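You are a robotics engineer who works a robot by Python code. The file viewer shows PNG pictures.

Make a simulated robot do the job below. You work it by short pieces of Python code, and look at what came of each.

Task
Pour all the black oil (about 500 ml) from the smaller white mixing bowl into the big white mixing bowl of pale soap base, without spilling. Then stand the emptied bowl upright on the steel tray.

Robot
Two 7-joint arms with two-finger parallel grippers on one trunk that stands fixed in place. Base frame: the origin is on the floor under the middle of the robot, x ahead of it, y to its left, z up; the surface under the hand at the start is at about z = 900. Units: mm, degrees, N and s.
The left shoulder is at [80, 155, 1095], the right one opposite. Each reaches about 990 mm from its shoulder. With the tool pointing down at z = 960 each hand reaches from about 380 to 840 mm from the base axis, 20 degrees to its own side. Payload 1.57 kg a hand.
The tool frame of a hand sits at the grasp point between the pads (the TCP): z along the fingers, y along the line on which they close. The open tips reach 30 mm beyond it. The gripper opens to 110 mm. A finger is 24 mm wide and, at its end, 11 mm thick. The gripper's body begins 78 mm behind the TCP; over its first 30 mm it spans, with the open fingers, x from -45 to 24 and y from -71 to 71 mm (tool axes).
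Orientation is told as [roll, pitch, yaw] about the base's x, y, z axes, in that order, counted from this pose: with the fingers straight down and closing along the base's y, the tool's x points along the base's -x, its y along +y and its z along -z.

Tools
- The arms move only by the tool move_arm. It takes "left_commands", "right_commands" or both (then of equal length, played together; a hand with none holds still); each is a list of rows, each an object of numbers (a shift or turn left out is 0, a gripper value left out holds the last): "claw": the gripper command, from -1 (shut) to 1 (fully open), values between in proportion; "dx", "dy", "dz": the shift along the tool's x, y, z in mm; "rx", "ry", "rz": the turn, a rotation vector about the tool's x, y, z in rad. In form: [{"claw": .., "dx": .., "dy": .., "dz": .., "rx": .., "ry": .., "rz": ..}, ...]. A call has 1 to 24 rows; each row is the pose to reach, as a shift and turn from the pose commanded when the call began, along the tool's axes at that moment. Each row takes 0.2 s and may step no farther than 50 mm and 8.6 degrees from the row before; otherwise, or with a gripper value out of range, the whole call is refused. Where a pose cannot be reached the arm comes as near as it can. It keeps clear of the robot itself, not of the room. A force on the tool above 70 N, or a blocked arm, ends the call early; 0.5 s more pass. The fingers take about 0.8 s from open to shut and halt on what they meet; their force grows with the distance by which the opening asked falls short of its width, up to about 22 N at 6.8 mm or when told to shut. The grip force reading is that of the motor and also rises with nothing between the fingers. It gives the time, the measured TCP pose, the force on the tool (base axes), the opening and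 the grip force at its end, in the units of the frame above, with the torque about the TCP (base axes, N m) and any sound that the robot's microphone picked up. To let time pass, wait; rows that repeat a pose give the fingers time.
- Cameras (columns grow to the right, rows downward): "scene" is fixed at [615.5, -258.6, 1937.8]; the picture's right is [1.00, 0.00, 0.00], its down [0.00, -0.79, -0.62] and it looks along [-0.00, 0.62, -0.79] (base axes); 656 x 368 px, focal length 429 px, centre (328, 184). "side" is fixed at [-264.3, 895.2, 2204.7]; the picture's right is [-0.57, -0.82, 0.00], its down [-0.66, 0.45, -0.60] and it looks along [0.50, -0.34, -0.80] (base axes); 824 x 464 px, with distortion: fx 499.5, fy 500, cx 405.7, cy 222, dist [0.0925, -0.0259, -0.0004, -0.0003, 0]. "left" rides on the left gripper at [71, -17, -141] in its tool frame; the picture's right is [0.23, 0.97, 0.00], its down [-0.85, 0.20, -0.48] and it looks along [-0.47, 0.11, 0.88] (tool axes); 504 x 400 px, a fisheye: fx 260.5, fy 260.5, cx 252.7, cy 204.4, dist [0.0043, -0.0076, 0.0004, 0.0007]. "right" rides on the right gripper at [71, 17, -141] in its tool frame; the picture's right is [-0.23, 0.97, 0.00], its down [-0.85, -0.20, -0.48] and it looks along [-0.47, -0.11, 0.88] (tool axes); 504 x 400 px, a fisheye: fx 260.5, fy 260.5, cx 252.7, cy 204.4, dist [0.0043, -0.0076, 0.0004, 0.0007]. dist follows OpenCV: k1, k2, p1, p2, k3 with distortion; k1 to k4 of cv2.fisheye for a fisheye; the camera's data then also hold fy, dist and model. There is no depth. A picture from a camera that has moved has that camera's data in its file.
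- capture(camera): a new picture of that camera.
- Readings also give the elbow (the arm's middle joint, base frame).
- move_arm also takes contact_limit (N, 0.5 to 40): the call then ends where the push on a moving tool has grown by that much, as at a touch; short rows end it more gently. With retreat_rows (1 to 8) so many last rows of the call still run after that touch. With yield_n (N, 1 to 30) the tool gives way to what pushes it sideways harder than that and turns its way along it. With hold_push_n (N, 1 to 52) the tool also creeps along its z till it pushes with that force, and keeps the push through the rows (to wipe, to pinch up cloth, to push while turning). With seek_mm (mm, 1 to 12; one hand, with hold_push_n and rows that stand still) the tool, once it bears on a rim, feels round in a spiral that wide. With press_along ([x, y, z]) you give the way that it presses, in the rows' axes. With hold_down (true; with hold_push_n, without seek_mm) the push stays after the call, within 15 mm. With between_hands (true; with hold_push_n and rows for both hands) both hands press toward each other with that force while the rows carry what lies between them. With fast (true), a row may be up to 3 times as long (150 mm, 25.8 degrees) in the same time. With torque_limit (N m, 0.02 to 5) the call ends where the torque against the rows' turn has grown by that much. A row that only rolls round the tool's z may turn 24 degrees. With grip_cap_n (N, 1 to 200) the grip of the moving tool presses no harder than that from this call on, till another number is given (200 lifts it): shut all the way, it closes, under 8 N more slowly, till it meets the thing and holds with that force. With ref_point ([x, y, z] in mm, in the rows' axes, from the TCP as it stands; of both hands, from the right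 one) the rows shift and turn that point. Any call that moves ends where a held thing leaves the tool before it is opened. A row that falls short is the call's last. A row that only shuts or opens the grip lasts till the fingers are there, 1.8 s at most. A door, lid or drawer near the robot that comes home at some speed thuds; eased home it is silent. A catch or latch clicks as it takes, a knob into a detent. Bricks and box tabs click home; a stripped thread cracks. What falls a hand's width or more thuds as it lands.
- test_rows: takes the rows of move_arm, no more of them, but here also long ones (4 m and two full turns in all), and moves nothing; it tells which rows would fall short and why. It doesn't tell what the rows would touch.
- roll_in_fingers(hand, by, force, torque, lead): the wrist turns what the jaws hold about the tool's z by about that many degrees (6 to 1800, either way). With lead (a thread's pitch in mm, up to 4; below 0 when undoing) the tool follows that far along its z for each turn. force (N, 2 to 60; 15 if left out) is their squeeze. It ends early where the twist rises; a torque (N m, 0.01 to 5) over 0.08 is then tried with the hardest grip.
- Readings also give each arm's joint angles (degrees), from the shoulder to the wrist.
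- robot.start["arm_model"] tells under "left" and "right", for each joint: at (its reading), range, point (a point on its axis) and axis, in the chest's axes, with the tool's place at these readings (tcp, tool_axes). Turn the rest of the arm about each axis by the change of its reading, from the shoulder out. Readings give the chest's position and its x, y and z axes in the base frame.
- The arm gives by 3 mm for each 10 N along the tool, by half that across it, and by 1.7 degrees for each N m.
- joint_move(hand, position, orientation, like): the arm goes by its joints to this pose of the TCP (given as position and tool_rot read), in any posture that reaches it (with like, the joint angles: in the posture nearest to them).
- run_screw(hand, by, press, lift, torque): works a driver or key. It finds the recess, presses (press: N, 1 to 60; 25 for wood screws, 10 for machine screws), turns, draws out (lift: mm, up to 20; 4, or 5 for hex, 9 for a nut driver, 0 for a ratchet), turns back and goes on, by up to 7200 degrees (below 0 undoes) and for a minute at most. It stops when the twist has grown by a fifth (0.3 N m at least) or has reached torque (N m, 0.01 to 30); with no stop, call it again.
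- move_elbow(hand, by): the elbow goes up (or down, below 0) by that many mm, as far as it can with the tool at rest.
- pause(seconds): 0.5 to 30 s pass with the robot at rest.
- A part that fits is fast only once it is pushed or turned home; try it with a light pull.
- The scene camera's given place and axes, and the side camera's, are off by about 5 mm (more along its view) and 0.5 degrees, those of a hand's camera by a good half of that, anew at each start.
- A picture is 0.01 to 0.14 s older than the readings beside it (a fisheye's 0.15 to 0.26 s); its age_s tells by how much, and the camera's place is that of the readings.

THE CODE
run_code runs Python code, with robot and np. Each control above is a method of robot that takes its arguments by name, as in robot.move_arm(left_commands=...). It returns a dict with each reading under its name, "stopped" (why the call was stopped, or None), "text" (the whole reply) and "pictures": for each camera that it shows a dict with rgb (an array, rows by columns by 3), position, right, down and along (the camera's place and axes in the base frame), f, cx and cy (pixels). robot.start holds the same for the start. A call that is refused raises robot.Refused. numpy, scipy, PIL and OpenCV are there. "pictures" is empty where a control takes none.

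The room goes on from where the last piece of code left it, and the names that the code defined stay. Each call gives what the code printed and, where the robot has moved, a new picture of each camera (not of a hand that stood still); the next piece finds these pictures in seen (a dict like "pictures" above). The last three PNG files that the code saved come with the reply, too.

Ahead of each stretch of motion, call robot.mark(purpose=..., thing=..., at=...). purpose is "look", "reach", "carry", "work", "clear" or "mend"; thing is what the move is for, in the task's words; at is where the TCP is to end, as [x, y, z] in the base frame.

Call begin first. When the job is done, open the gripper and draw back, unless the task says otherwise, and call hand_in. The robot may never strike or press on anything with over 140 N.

Request:
begin()

```text
The code runs in /workdir/runs/start0.
time: 0.0
left_position: [343.9, 434.8, 1333.5]
left_tool_rot: [-0.1, 0.1, -0.1]
left_force: [-0.8, -0.6, -0.4]
left_moment: [-0.03, -0.01, 0.02]
left_gripper_width: 109.9
left_grasp_force: 0.1
left_joint angles: [17.6, -5.6, -16.9, 80.3, -9.2, 99.6, -36.5]
left_elbow: [73.3, 230.4, 1482.3]
right_position: [431.6, 49.9, 1367.9]
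right_tool_rot: [0.0, 0.1, 0.1]
right_force: [-0.4, -0.5, -0.3]
right_moment: [-0.02, 0.0, 0.01]
right_gripper_width: 110.1
right_grasp_force: 0.0
right_joint angles: [-40.9, 11.3, -2.2, 68.3, -7.0, 106.0, 37.0]
right_elbow: [169.0, -142.6, 1478.2]
chest position: [82.6, 0.4, 1095.0]
chest axes: [[1.0, 0.0004, -0.0021], [-0.0004, 1.0, -0.0009], [0.0021, 0.0009, 1.0]]
at 0 s; pictures: scene, right, left, side
```

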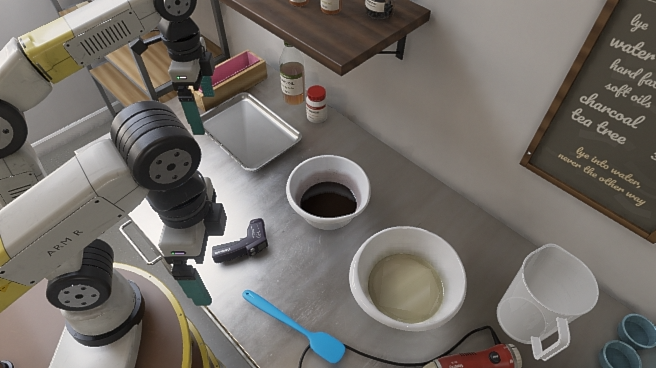

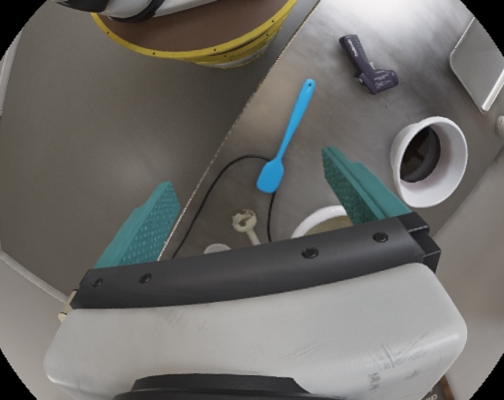

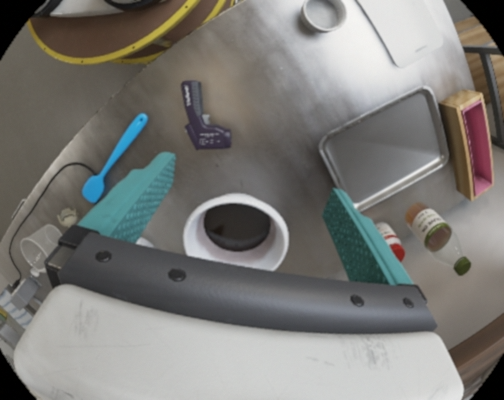

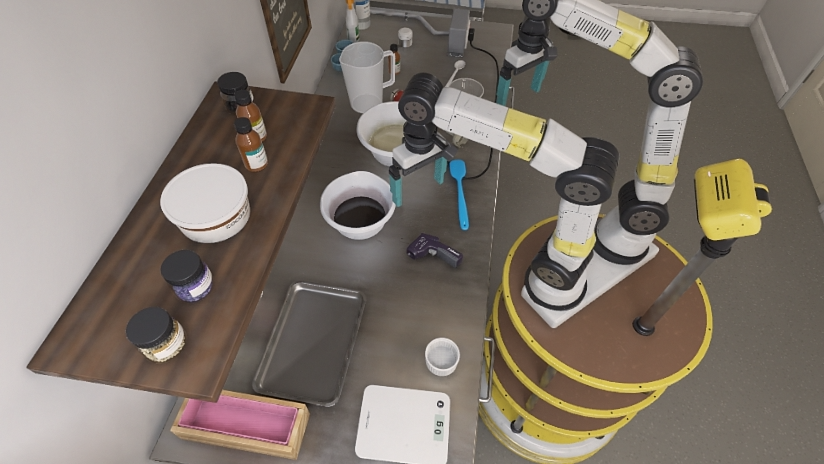

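```python
import numpy as np, cv2, pickle
from PIL import Image
S=robot.start
print(S.keys())
for k,p in S['pictures'].items():
    print(k,{a:(b if a!='rgb' else b.shape) for a,b in p.items()})
print(S['arm_model'])
def big(p,name,box=None,s=3):
    im=Image.fromarray(np.asarray(p['rgb']).astype(np.uint8))
    if box: im=im.crop(box)
    im=im.resize((int(im.width*s),int(im.height*s)),Image.BICUBIC); im.save(name)
big(S['pictures']['scene'],'a.png',(180,70,500,350),4)
big(S['pictures']['side'],'b.png',(230,80,490,420),4)
```

```text
dict_keys(['stopped', 'text', 'time', 'left_position', 'left_tool_rot', 'left_force', 'left_moment', 'left_gripper_width', 'left_grasp_force', 'left_joint angles', 'left_elbow', 'right_position', 'right_tool_rot', 'right_force', 'right_moment', 'right_gripper_width', 'right_grasp_force', 'right_joint angles', 'right_elbow', 'chest position', 'chest axes', 'pictures', 'arm_model'])
scene {'position': array([ 615.5, -258.6, 1937.8]), 'right': array([1.    , 0.0042, 0.    ]), 'down': array([ 0.0033, -0.7876, -0.6162]), 'along': array([-0.0026,  0.6162, -0.7876]), 'f': 428.7, 'cx': 328.0, 'cy': 184.0, 'age_s': 0.039, 'rgb': (368, 656, 3)}
right {'position': array([ 361.4,   66.5, 1508.8]), 'right': array([ 0.2269,  0.974 , -0.0011]), 'down': array([ 0.8559, -0.1988,  0.4774]), 'along': array([ 0.4648, -0.1093, -0.8787]), 'f': 260.5, 'cx': 252.7, 'cy': 204.4, 'fy': 260.5, 'dist': array([ 0.0043, -0.0076,  0.0004,  0.0007]), 'model': 'fisheye', 'age_s': 0.232, 'rgb': (400, 504, 3)}
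left {'position': array([ 273.6,  420.2, 1474. ]), 'right': array([-0.2265,  0.974 , -0.001 ]), 'down': array([0.8557, 0.1995, 0.4776]), 'along': array([ 0.4654,  0.1074, -0.8786]), 'f': 260.5, 'cx': 252.7, 'cy': 204.4, 'fy': 260.5, 'dist': array([ 0.0043, -0.0076,  0.0004,  0.0007]), 'model': 'fisheye', 'age_s': 0.219, 'rgb': (400, 504, 3)}
side {'position': array([-264.3,  895.2, 2204.7]), 'right': array([-0.5694, -0.822 ,  0.    ]), 'down': array([-0.6561,  0.4545, -0.6024]), 'along': array([ 0.4952, -0.343 , -0.7982]), 'f': 499.5, 'cx': 405.7, 'cy': 222.0, 'fy': 500.0, 'dist': array([ 0.0925, -0.0259, -0.0004, -0.0003,  0.    ]), 'model': 'radial', 'age_s': 0.086, 'rgb': (464, 824, 3)}
{'left': {'at': [17.64, -5.57, -16.93, 80.34, -9.25, 99.57, -36.53], 'range': [[-129.0, 129.0], [-84.0, 118.0], [-147.0, 147.0], [2.0, 147.0], [-164.0, 164.0], [-115.0, 115.0], [-172.0, 172.0]], 'point': [[-2.0, 130.3, -147.7], [-2.3, 154.0, 0.4], [-13.4, 169.2, 116.6], [-7.8, 226.6, 387.7], [71.4, 293.1, 444.1], [258.6, 432.0, 484.1], [258.8, 432.0, 414.1]], 'axis': [[-0.0021, 0.1584, 0.9874], [-0.3028, 0.9409, -0.1516], [0.0945, -0.1287, -0.9872], [-0.5658, 0.8089, -0.1596], [-0.7916, -0.5871, -0.1693], [-0.5955, 0.8033, -0.0012], [-0.0032, -0.0009, 1.0]], 'slides': [False, False, False, False, False, False, False], 'tcp': [259.4, 432.2, 241.1], 'tool_axes': [[-1.0, -0.0003, -0.0032], [-0.0003, 1.0, 0.0009], [0.0032, 0.0009, -1.0]]}, 'right': {'at': [-40.91, 11.29, -2.22, 68.27, -7.01, 106.03, 37.04], 'range': [[-129.0, 129.0], [-84.0, 118.0], [-147.0, 147.0], [2.0, 147.0], [-164.0, 164.0], [-115.0, 115.0], [-172.0, 172.0]], 'point': [[-2.0, -131.9, -147.9], [-2.3, -156.0, 0.2], [14.8, -159.6, 116.5], [84.4, -143.5, 384.4], [163.9, -89.1, 452.2], [345.0, 47.9, 518.3], [345.2, 48.0, 448.3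]], 'axis': [[0.0021, 0.1602, -0.9871], [-0.6551, 0.746, 0.1197], [0.1458, -0.0306, 0.9888], [-0.6259, 0.7712, 0.1161], [0.7657, 0.5793, 0.2794], [-0.6031, 0.7977, -0.0011], [0.0033, 0.0011, -1.0]], 'slides': [False, False, False, False, False, False, False], 'tcp': [345.8, 48.2, 275.3], 'tool_axes': [[-1.0, -0.001, -0.0033], [-0.001, 1.0, 0.0011], [0.0033, 0.0011, -1.0]]}}
at 0 s; pictures: a.png, b.png
```

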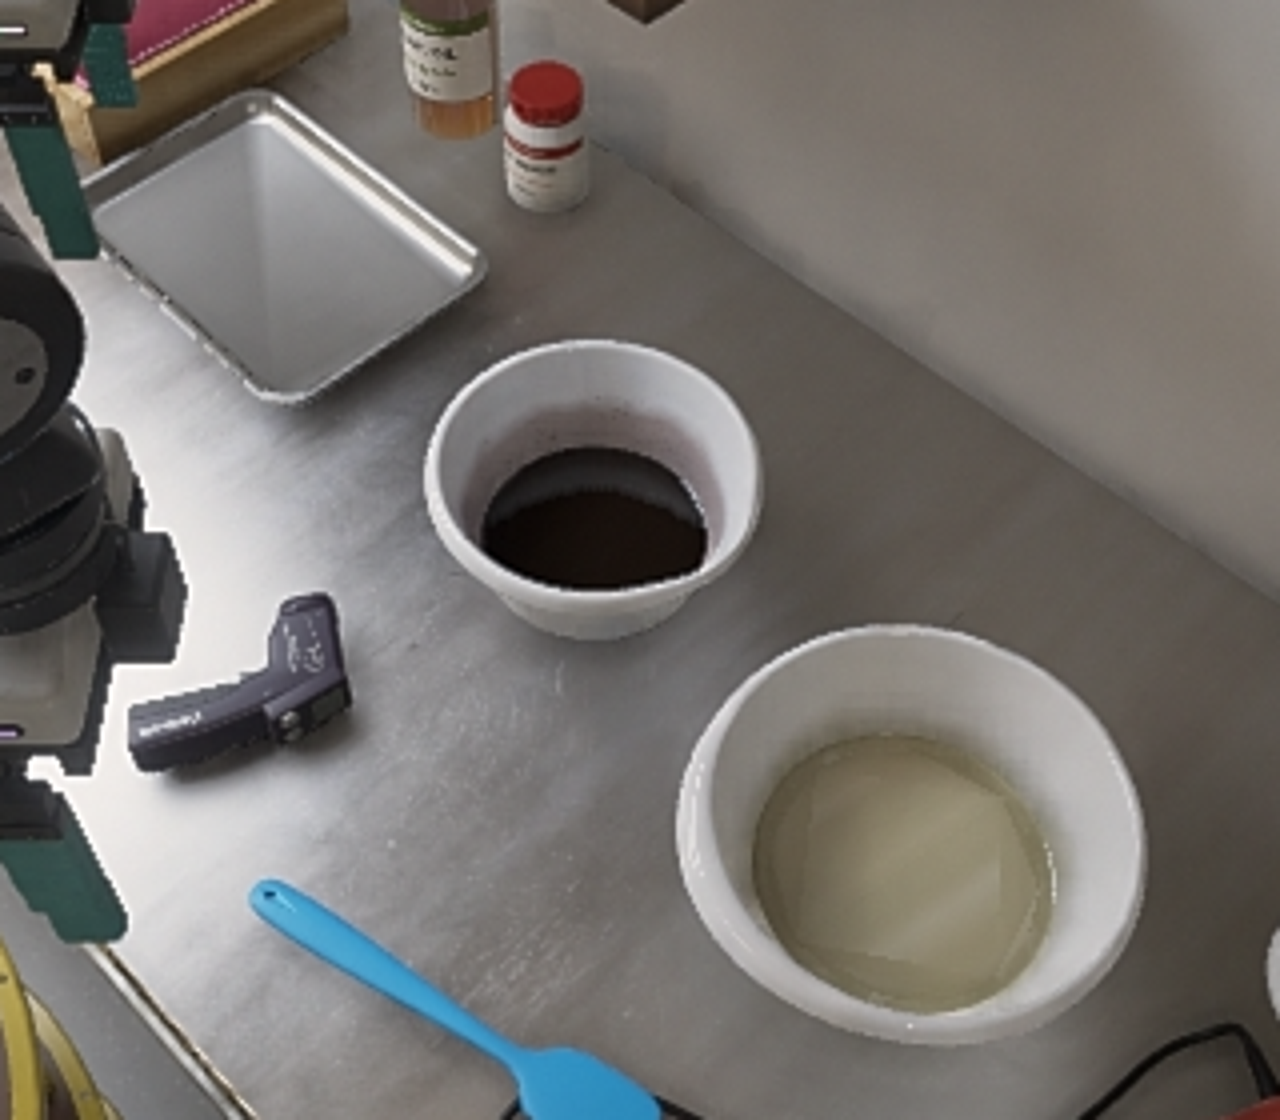

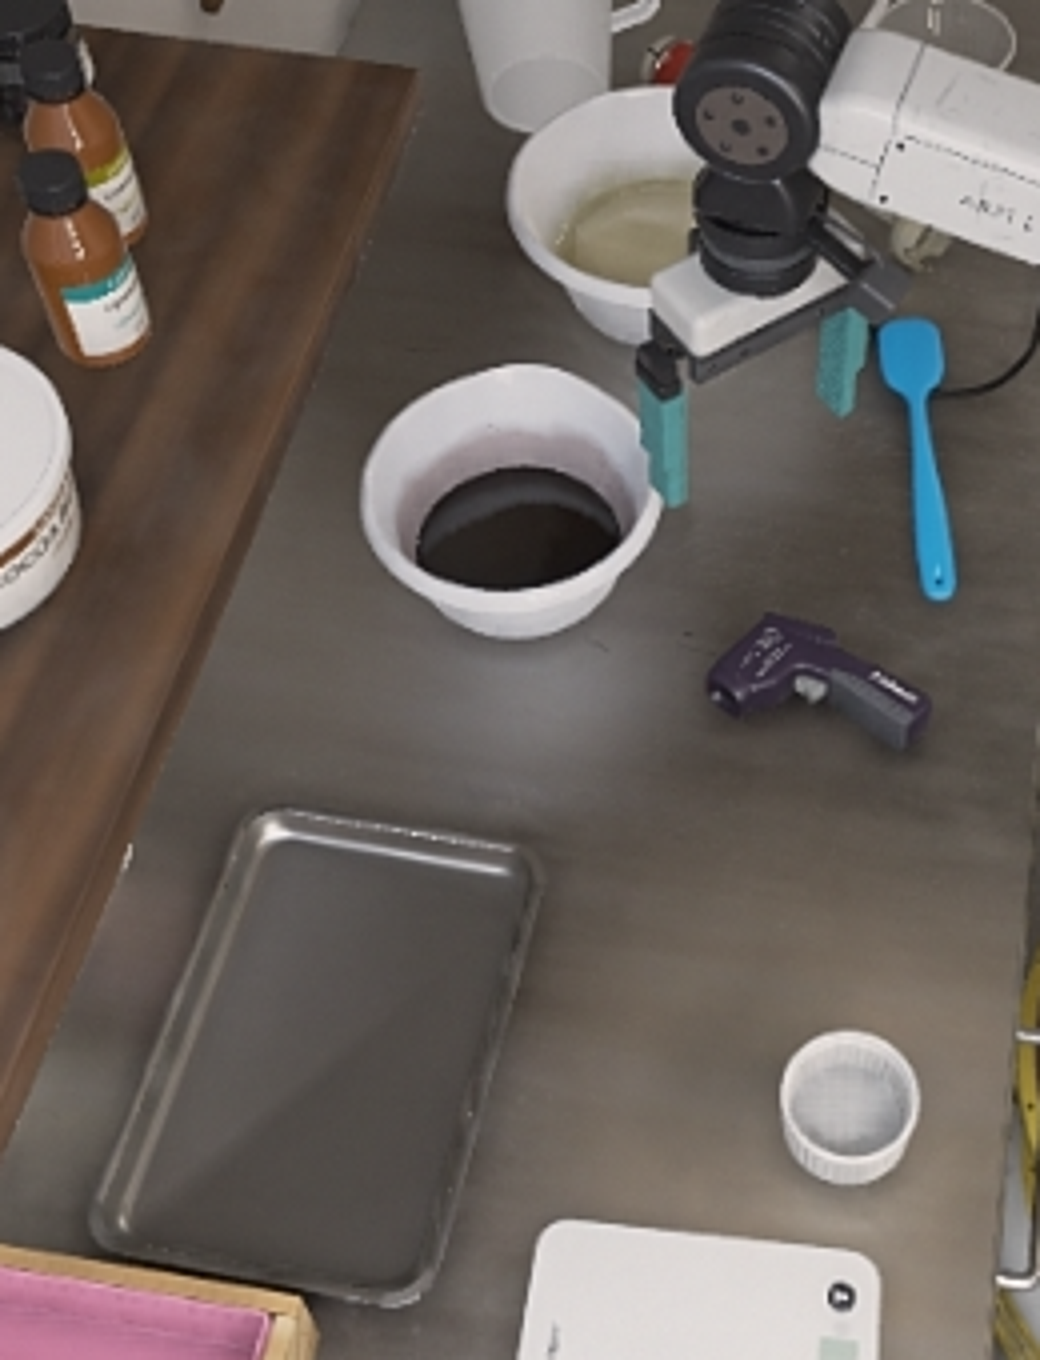

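```python
def ray(p,u,v):
    m=p.get('model'); f=p['f']; fy=p.get('fy',f)
    K=np.array([[f,0,p['cx']],[0,fy,p['cy']],[0,0,1.]])
    pt=np.array([[[u,v]]],float)
    if m=='fisheye': x,y=cv2.fisheye.undistortPoints(pt,K,np.array(p['dist'],float))[0,0]
    elif m=='radial': x,y=cv2.undistortPoints(pt,K,np.array(p['dist'],float))[0,0]
    else: x,y=(u-p['cx'])/f,(v-p['cy'])/fy
    d=x*np.array(p['right'])+y*np.array(p['down'])+np.array(p['along'])
    return np.array(p['position'],float),d/np.linalg.norm(d)
def proj(p,X):
    X=np.atleast_2d(np.array(X,float))-np.array(p['position'])
    c=np.stack([X@np.array(p['right']),X@np.array(p['down']),X@np.array(p['along'])],1)
    m=p.get('model'); f=p['f']; fy=p.get('fy',f)
    K=np.array([[f,0,p['cx']],[0,fy,p['cy']],[0,0,1.]])
    if m=='fisheye':
        r=np.hypot(c[:,0],c[:,1]); th=np.arctan2(r,c[:,2]); k=p['dist']
        td=th*(1+k[0]*th**2+k[1]*th**4+k[2]*th**6+k[3]*th**8)
        return np.stack([f*td*c[:,0]/r+p['cx'],fy*td*c[:,1]/r+p['cy']],1)
    if m=='radial': return cv2.projectPoints(c,np.zeros(3),np.zeros(3),K,np.array(p['dist'],float))[0][:,0]
    return np.stack([f*c[:,0]/c[:,2]+p['cx'],fy*c[:,1]/c[:,2]+p['cy']],1)
def onz(p,u,v,z):
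    o,d=ray(p,u,v); return o+d*(z-o[2])/d[2]
def tri(*obs):
    A=np.zeros((3,3));b=np.zeros(3);rs=[]
    for p,u,v in obs:
        o,d=ray(p,u,v);M=np.eye(3)-np.outer(d,d);A+=M;b+=M@o;rs.append((o,M))
    X=np.linalg.solve(A,b); return X,[float(np.linalg.norm(M@(X-o))) for o,M in rs]
def avgcap(cam,n=6):
    ps=[robot.capture(camera=cam)['pictures'][cam] for i in range(n)]
    p=dict(ps[-1]); p['rgb']=np.mean([q['rgb'].astype(float) for q in ps],0); return p
P0={c:avgcap(c) for c in ['scene','side','left','right']}
big(P0['left'],'a.png',(160,170,320,290),8)
big(P0['right'],'b.png',(370,100,490,220),8)
big(P0['scene'],'c.png',(275,145,385,240),10)
```

```text
at 0 s; pictures: a.png, b.png, c.png
```

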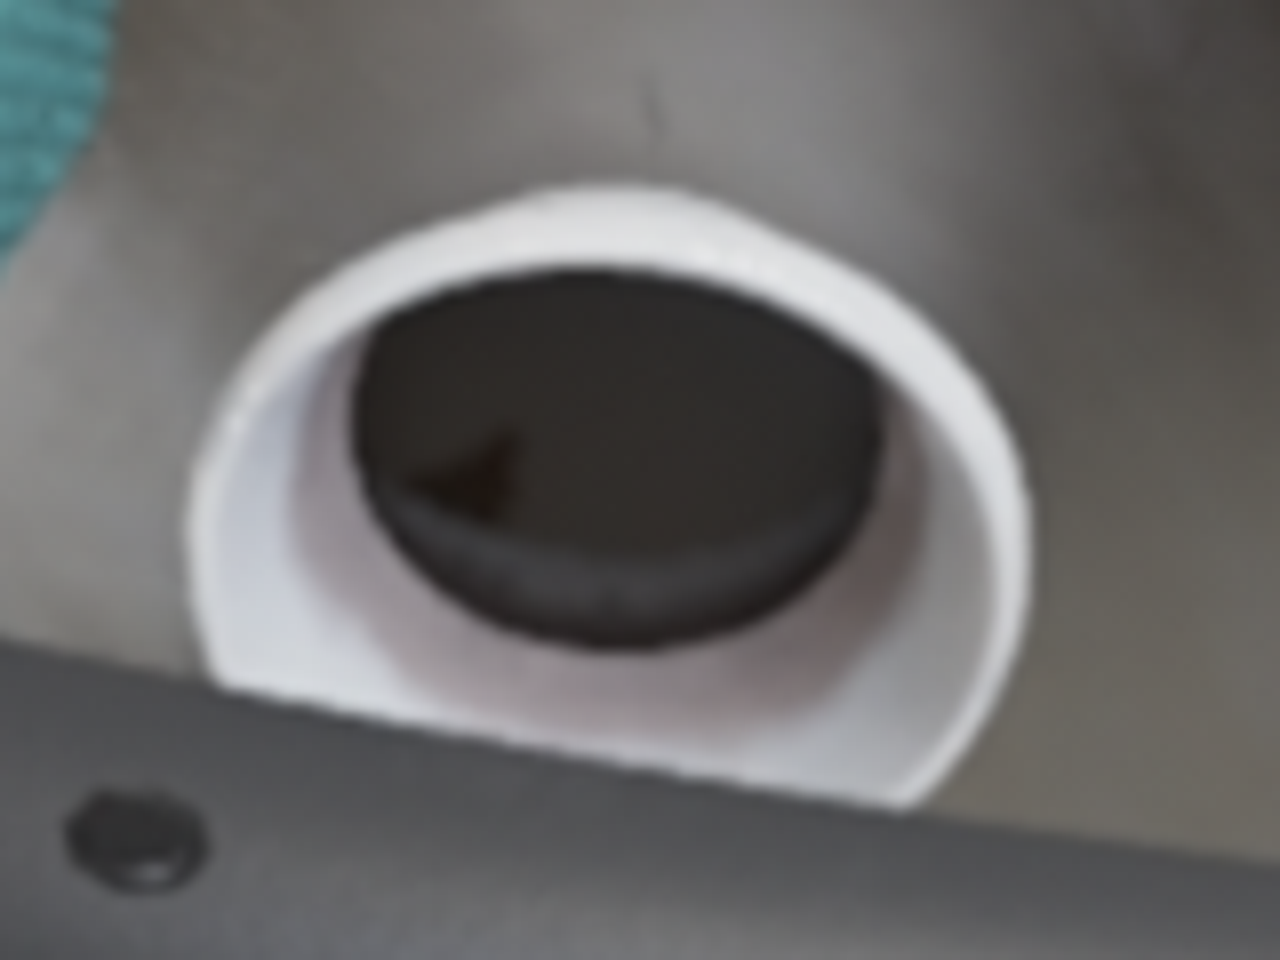

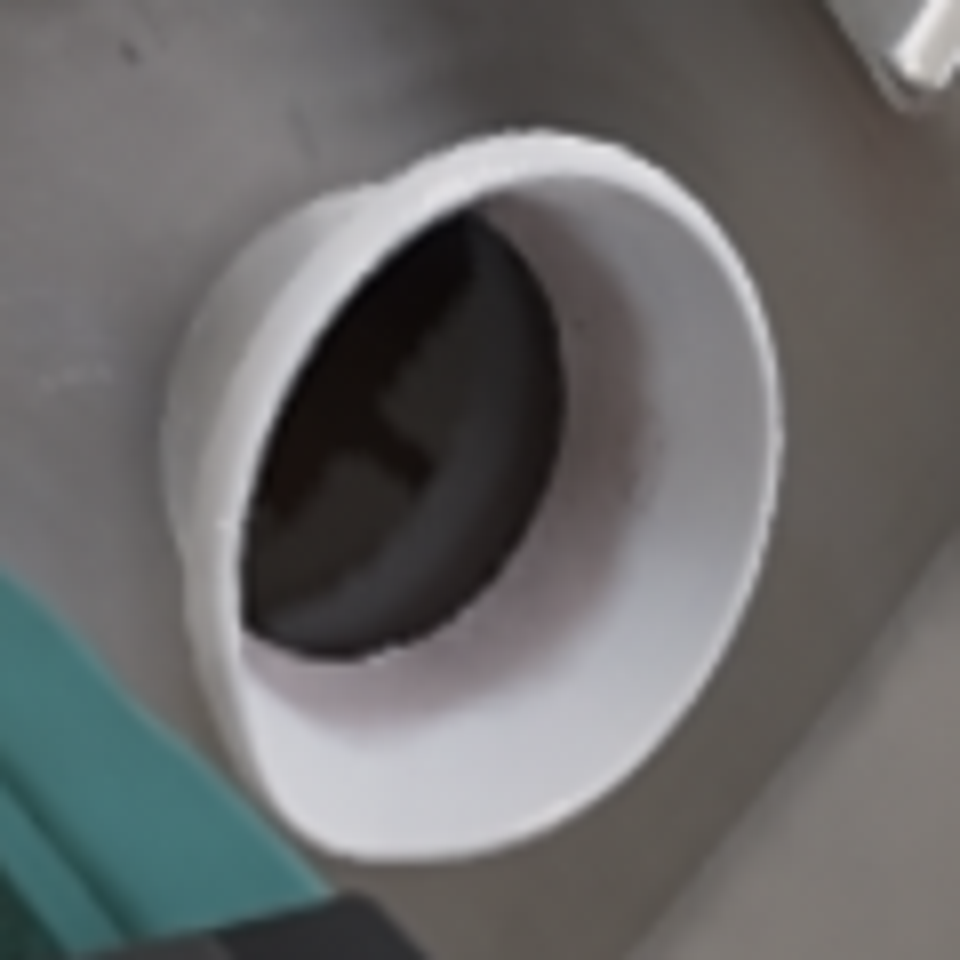

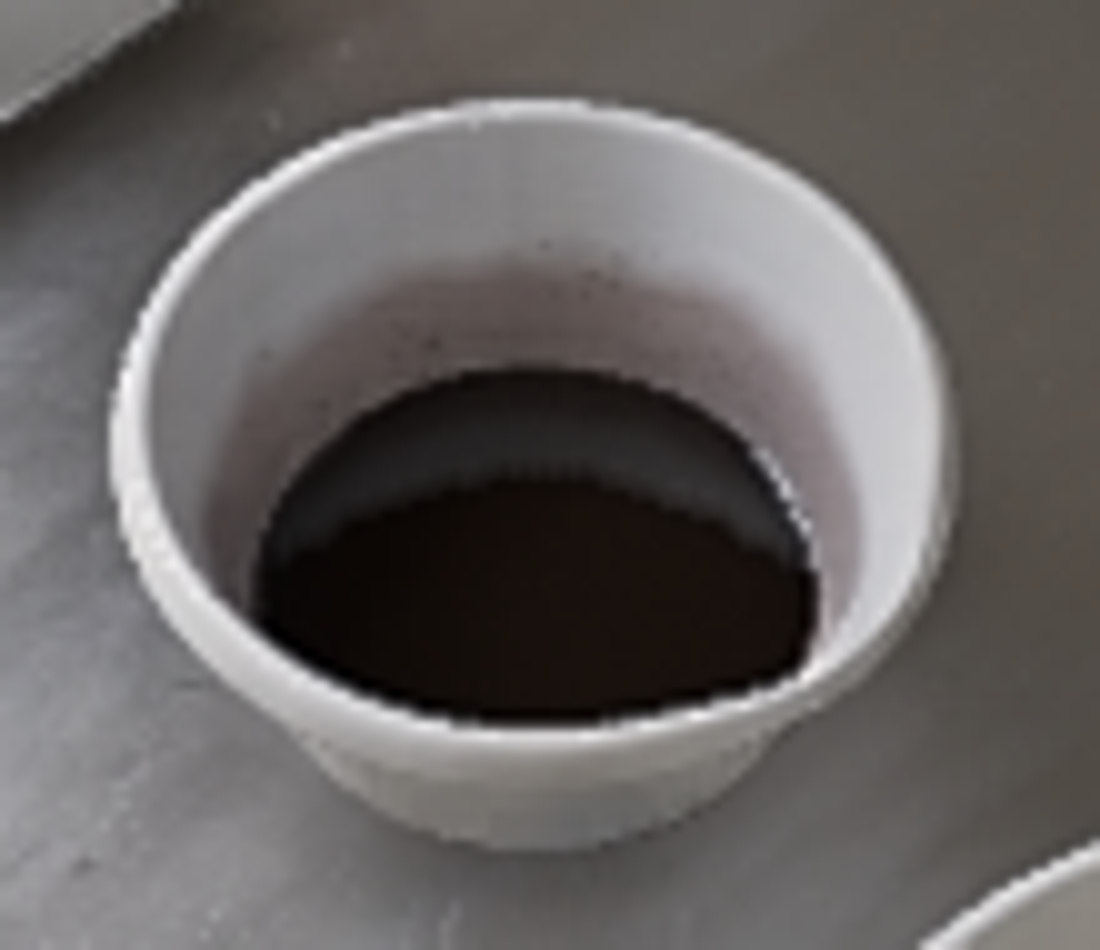

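```python
big(P0['side'],'a.png',(310,160,410,250),10)
big(P0['scene'],'b.png',(340,215,480,340),8)
big(P0['side'],'c.png',(345,90,425,180),10)
```

```text
at 0 s; pictures: a.png, b.png, c.png
```

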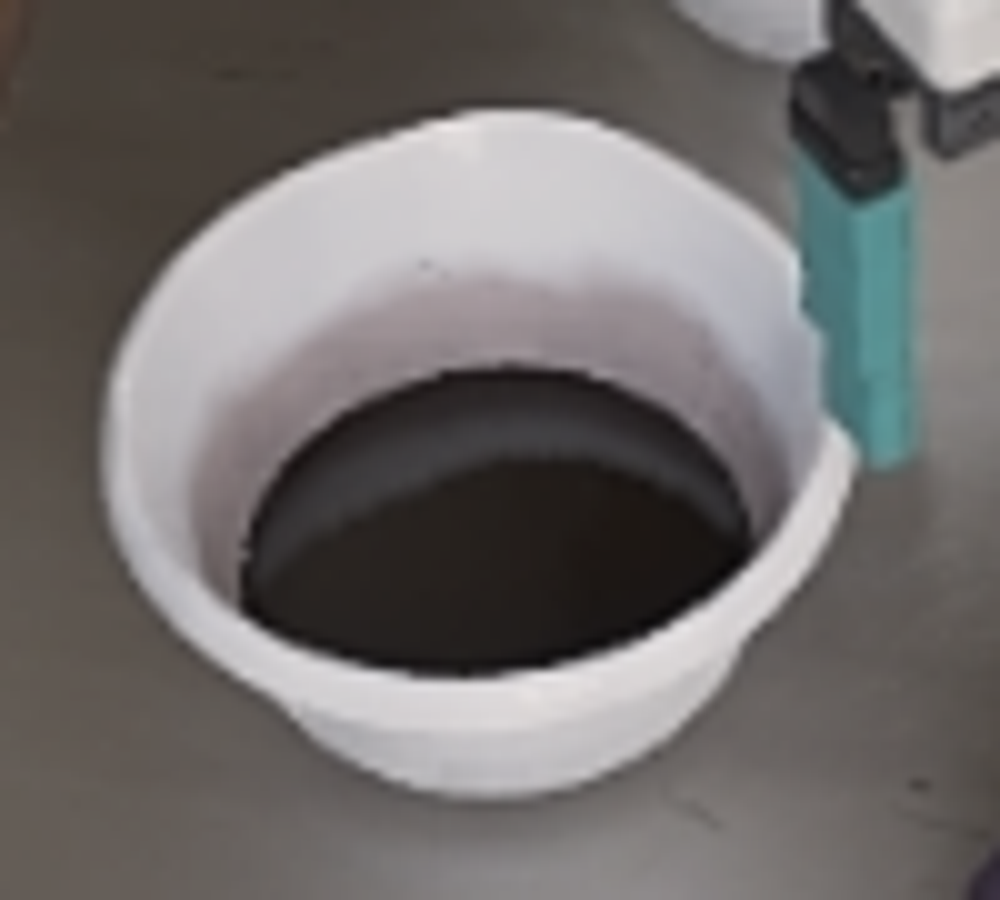

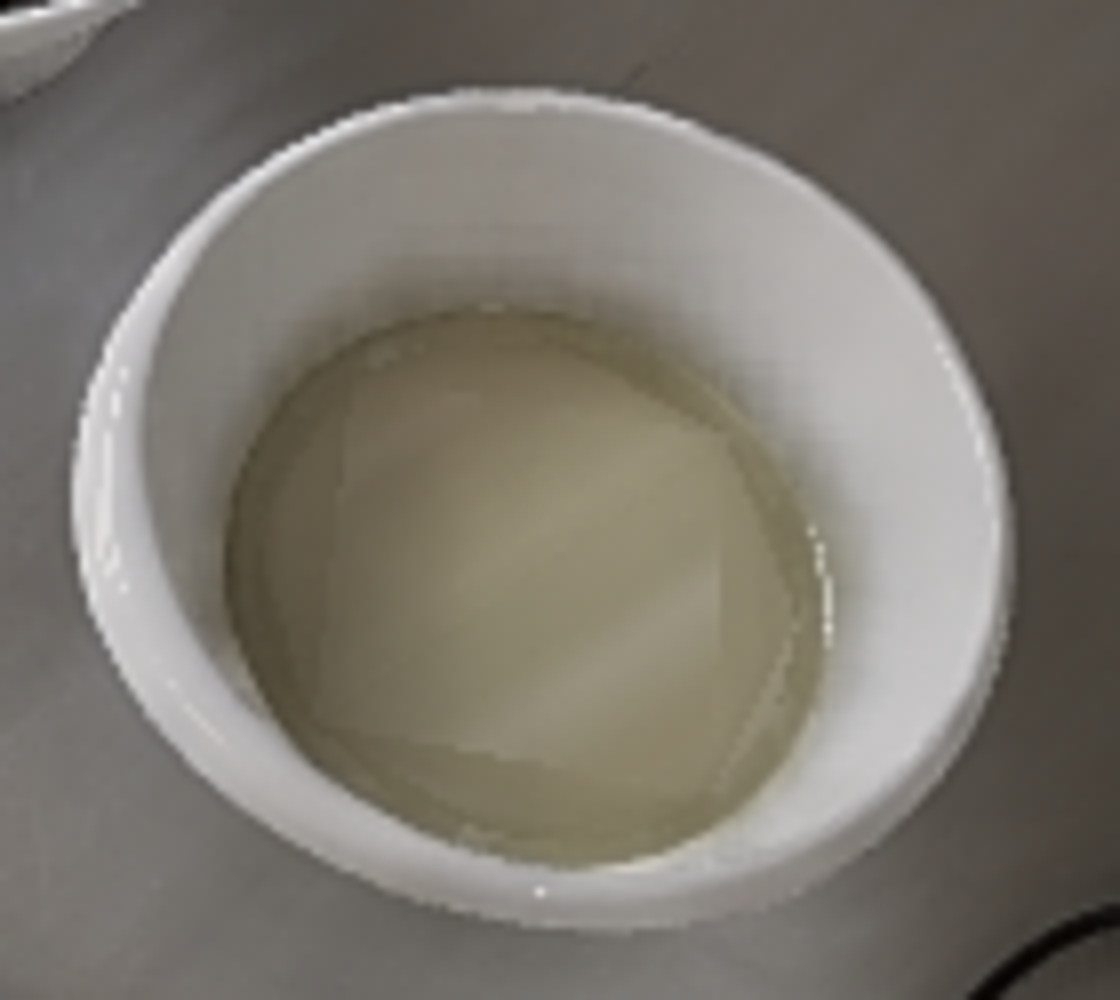

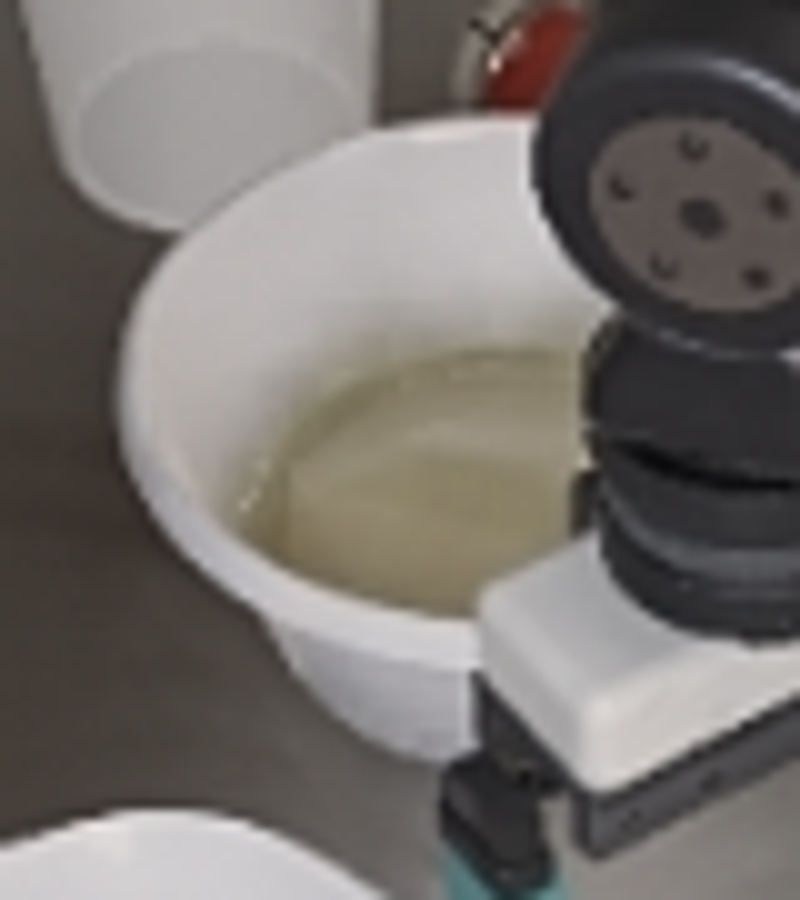

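```python
from scipy.optimize import least_squares
def cv(pts,x0,y0,s): return [(x/s+x0,y/s+y0) for x,y in pts]
rim={'scene':cv([(530,105),(400,125),(300,170),(200,260),(145,380),(140,480),(200,600),(300,680),(420,725),(540,738),(680,720),(790,685),(880,620),(935,520),(942,420),(900,310),(800,195),(680,128)],275,145,10),
'side':cv([(520,115),(400,135),(300,180),(200,245),(130,360),(125,450),(160,560),(240,635),(350,678),(470,688),(600,668),(720,605),(810,500),(780,255),(660,160)],310,160,10),
'right':cv([(540,168),(450,205),(350,290),(280,390),(240,500),(235,620),(255,740),(310,830),(400,855),(520,835),(640,760),(730,620),(772,470),(760,330),(700,230),(620,180)],370,100,8),
'left':cv([(600,258),(470,275),(360,320),(260,400),(210,500),(210,620),(740,280),(870,350),(960,440),(1000,560),(980,690),(920,780)],160,170,8)}
liq={'scene':cv([(540,368),(420,385),(320,460),(260,570),(660,390),(760,465),(815,580)],275,145,10),
'side':cv([(510,365),(400,385),(300,455),(245,560),(620,390),(710,460),(750,530)],310,160,10),
'right':cv([(490,225),(545,300),(567,400),(550,490),(490,585),(410,645),(330,660),(260,638)],370,100,8),
'left':cv([(360,360),(355,440),(400,540),(500,625),(620,655),(750,625),(850,530),(885,420)],160,170,8)}
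def fitc(obs,x0,P=P0):
    def res(x):
        r=[]
        for c,pts in obs.items():
            for u,v in pts:
                X=onz(P[c],u,v,x[2]); r.append(np.hypot(X[0]-x[0],X[1]-x[1])-x[3])
        return r
    s=least_squares(res,x0,loss='soft_l1',f_scale=2); return s.x,np.round(s.fun,1)
x,r=fitc(rim,[610,430,1020,100]);print(x,r)
xl,r=fitc(liq,[610,430,940,70]);print(xl,r)
for c,pts in rim.items():
    X=np.array([onz(P0[c],u,v,x[2]) for u,v in pts])-x[:3]
    print(c,sorted([(int(np.degrees(np.arctan2(a[1],a[0]))),round(float(np.hypot(a[0],a[1])),1)) for a in X]))
# table points
print(tri((P0['scene'],275+8.3,145+86.3),(P0['side'],310+92,160+78.3),(P0['right'],370+130/8,100+50/8)))
print(tri((P0['scene'],180+268/4,70+897/4),(P0['side'],230+938/4,80+580/4),(P0['right'],310.5,83.5),(P0['left'],143.5,118)))
```

```text
[ 621.17857117  456.28533825 1018.33757452  110.03965711] [ -1.2   0.7   1.7   2.7   4.    6.1   5.5   3.4   0.9  -1.2  -2.7  -0.8
  -0.5  -3.5  -7.  -11.   -9.5  -4.7  10.7   7.2   3.3   4.8   3.3   1.3
   2.6   1.9  -0.3  -2.5  -2.8  -4.2  -4.5  -3.1   2.3   2.8   1.5   1.8
   3.6   4.    1.6   3.4   6.1   0.5  -4.1  -4.4  -8.   -5.4  -2.3  -1.1
   0.4  -5.9  -7.9  -8.5  -6.5  -4.6  -2.   -3.4  -1.7   2.    4.    6.5
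   8.4]
[621.99057114 457.86388431 933.56309905  81.24553916] [ -3.4   1.5   2.    6.1  -6.1 -10.1  -8.8   6.2   6.5   3.6   2.4   2.6
  -1.4  -0.9   0.1  -3.7  -4.1  -4.9  -6.2  -4.1  -1.9   0.8  -2.5  -1.9
  -0.5   4.9   8.3   7.3   4.    4.7]
scene [(-166, 116.2), (-145, 115.5), (-126, 113.5), (-109, 111.0), (-92, 108.8), (-73, 107.3), (-57, 109.2), (-40, 109.6), (-21, 106.6), (-2, 103.1), (19, 99.1), (48, 100.5), (71, 105.4), (94, 108.8), (114, 110.8), (131, 111.7), (153, 112.7), (176, 114.0)]
side [(-171, 105.8), (-145, 105.5), (-89, 107.0), (-60, 112.4), (-36, 120.7), (-17, 117.3), (0, 113.3), (20, 114.9), (46, 113.4), (64, 111.4), (87, 112.7), (107, 111.9), (126, 109.8), (145, 107.6), (166, 107.2)]
right [(-178, 112.9), (-160, 111.6), (-139, 111.8), (-121, 113.6), (-104, 114.0), (-86, 111.6), (-65, 113.4), (-43, 116.1), (-23, 110.5), (3, 106.0), (32, 105.7), (64, 102.1), (93, 104.7), (119, 107.8), (144, 108.9), (164, 110.4)]
left [(-171, 104.2), (-152, 102.1), (-134, 101.5), (-113, 103.6), (-93, 105.5), (-70, 108.0), (66, 118.4), (85, 116.5), (108, 114.0), (129, 112.0), (148, 108.3), (169, 106.6)]
(array([489.69034001, 380.37359382, 903.89922773]), [2.8709660902667973, 6.447363995278149, 4.5054144240786425])
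(array([410.94014993, 191.77072534, 911.70260915]), [3.3872654458090783, 7.998439430965127, 5.783319053015005, 5.091277661029114])
at 0 s; pictures: none, as the robot has not moved
```

```python
big(P0['left'],'a.png',(0,0,504,300),3)
big(P0['right'],'b.png',(200,0,504,270),5)
big(P0['scene'],'c.png',(120,0,460,368),4)
```

```text
at 0 s; pictures: a.png, b.png, c.png
```

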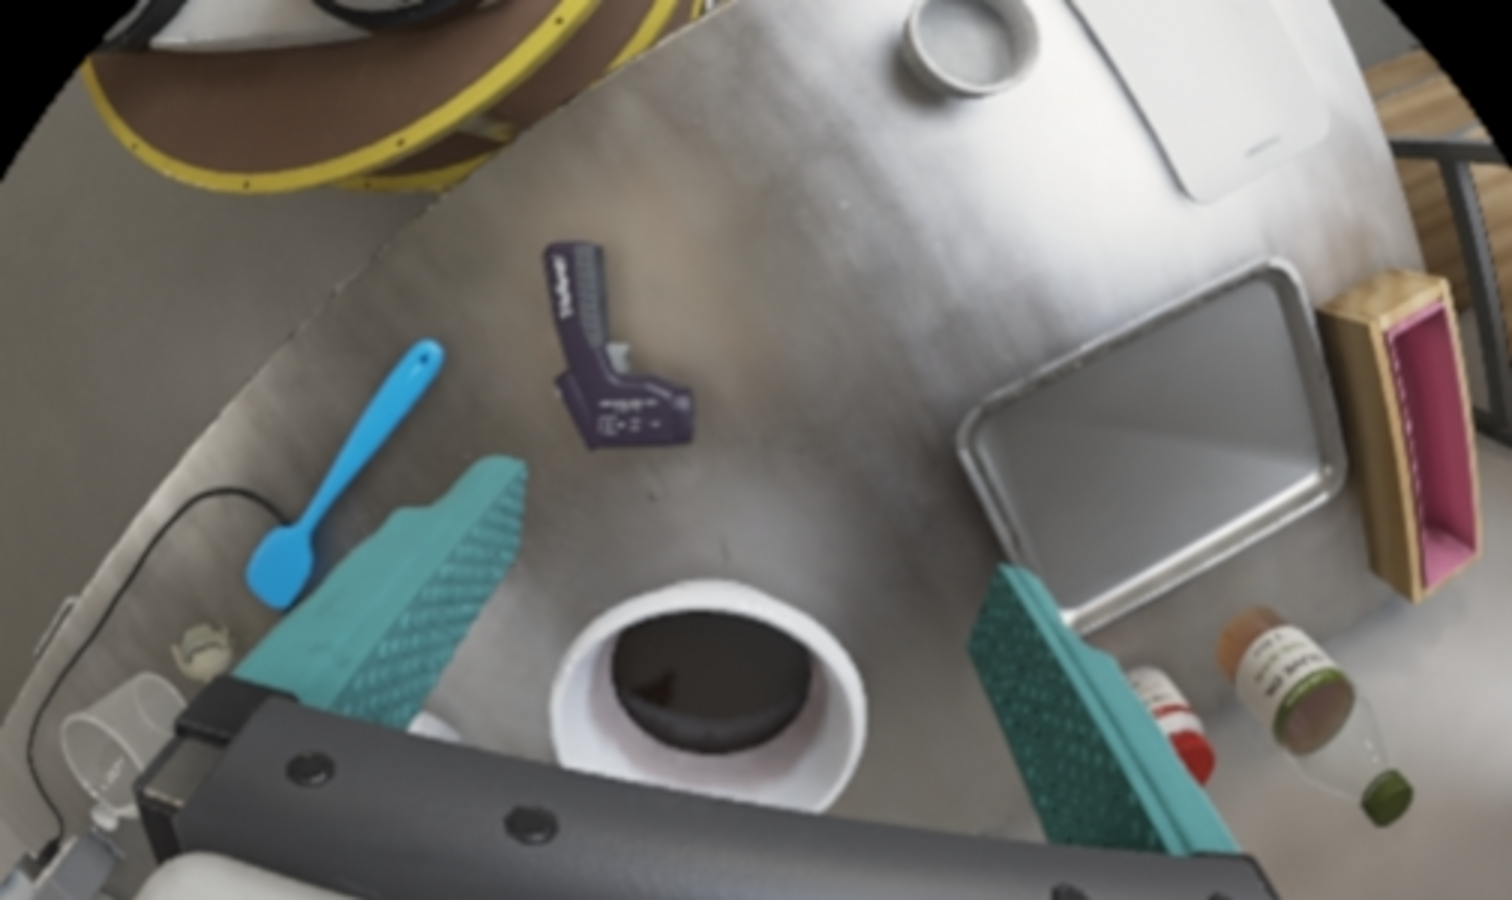

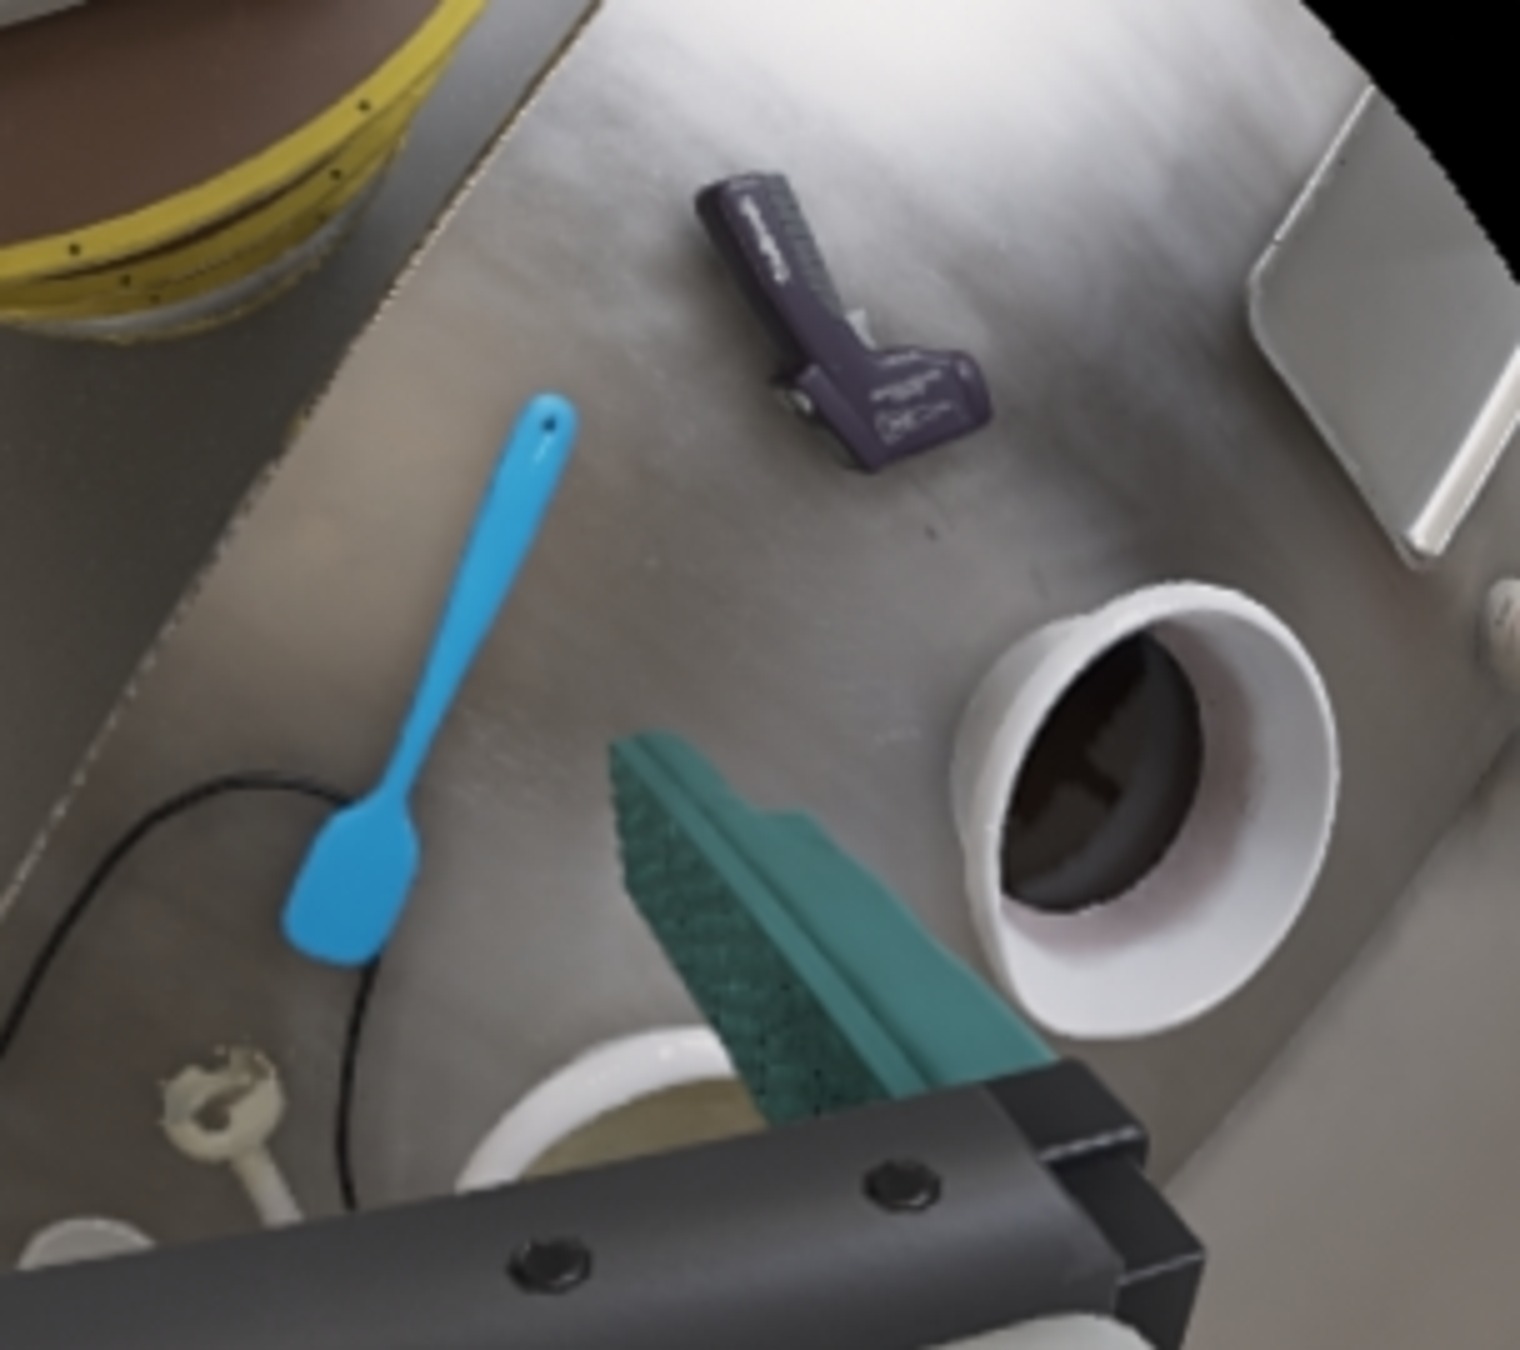

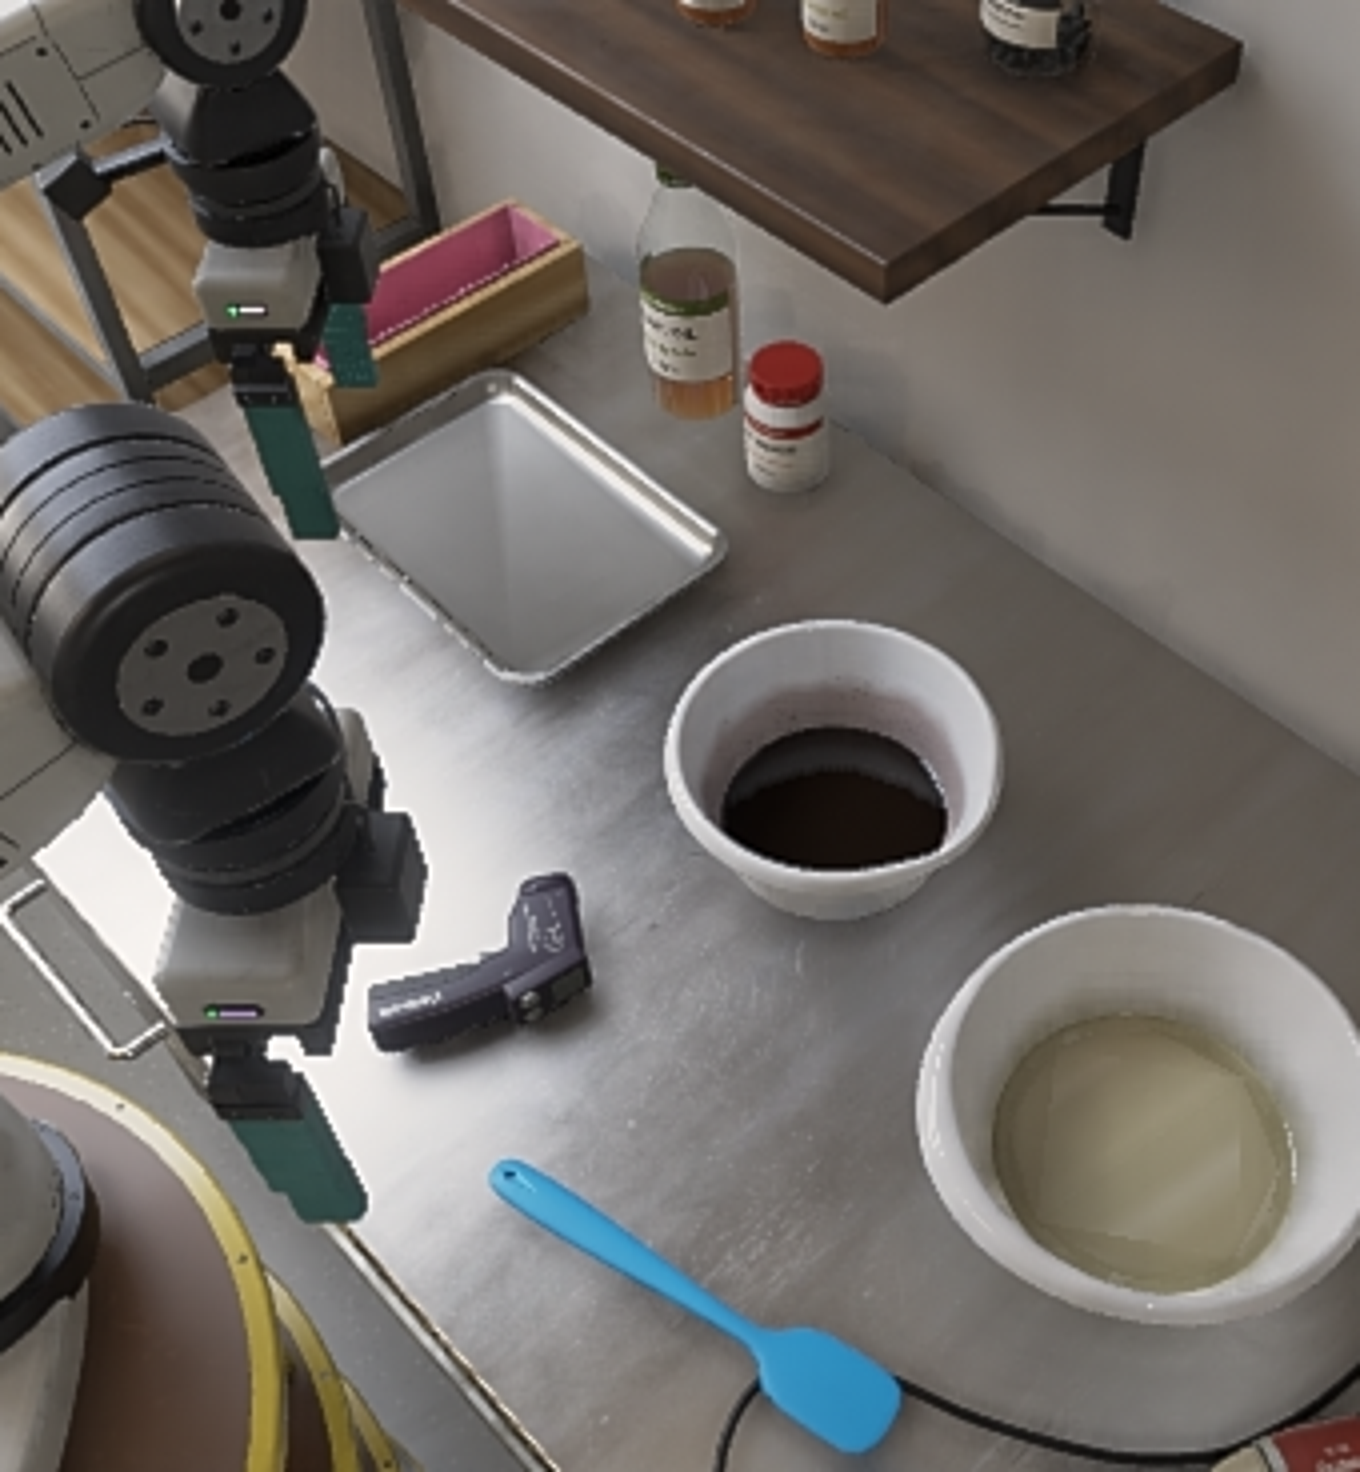

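```python
big(P0['side'],'a.png',(360,20,580,290),5)
big(P0['side'],'b.png',(150,260,480,464),5)
```

```text
at 0 s; pictures: a.png, b.png
```

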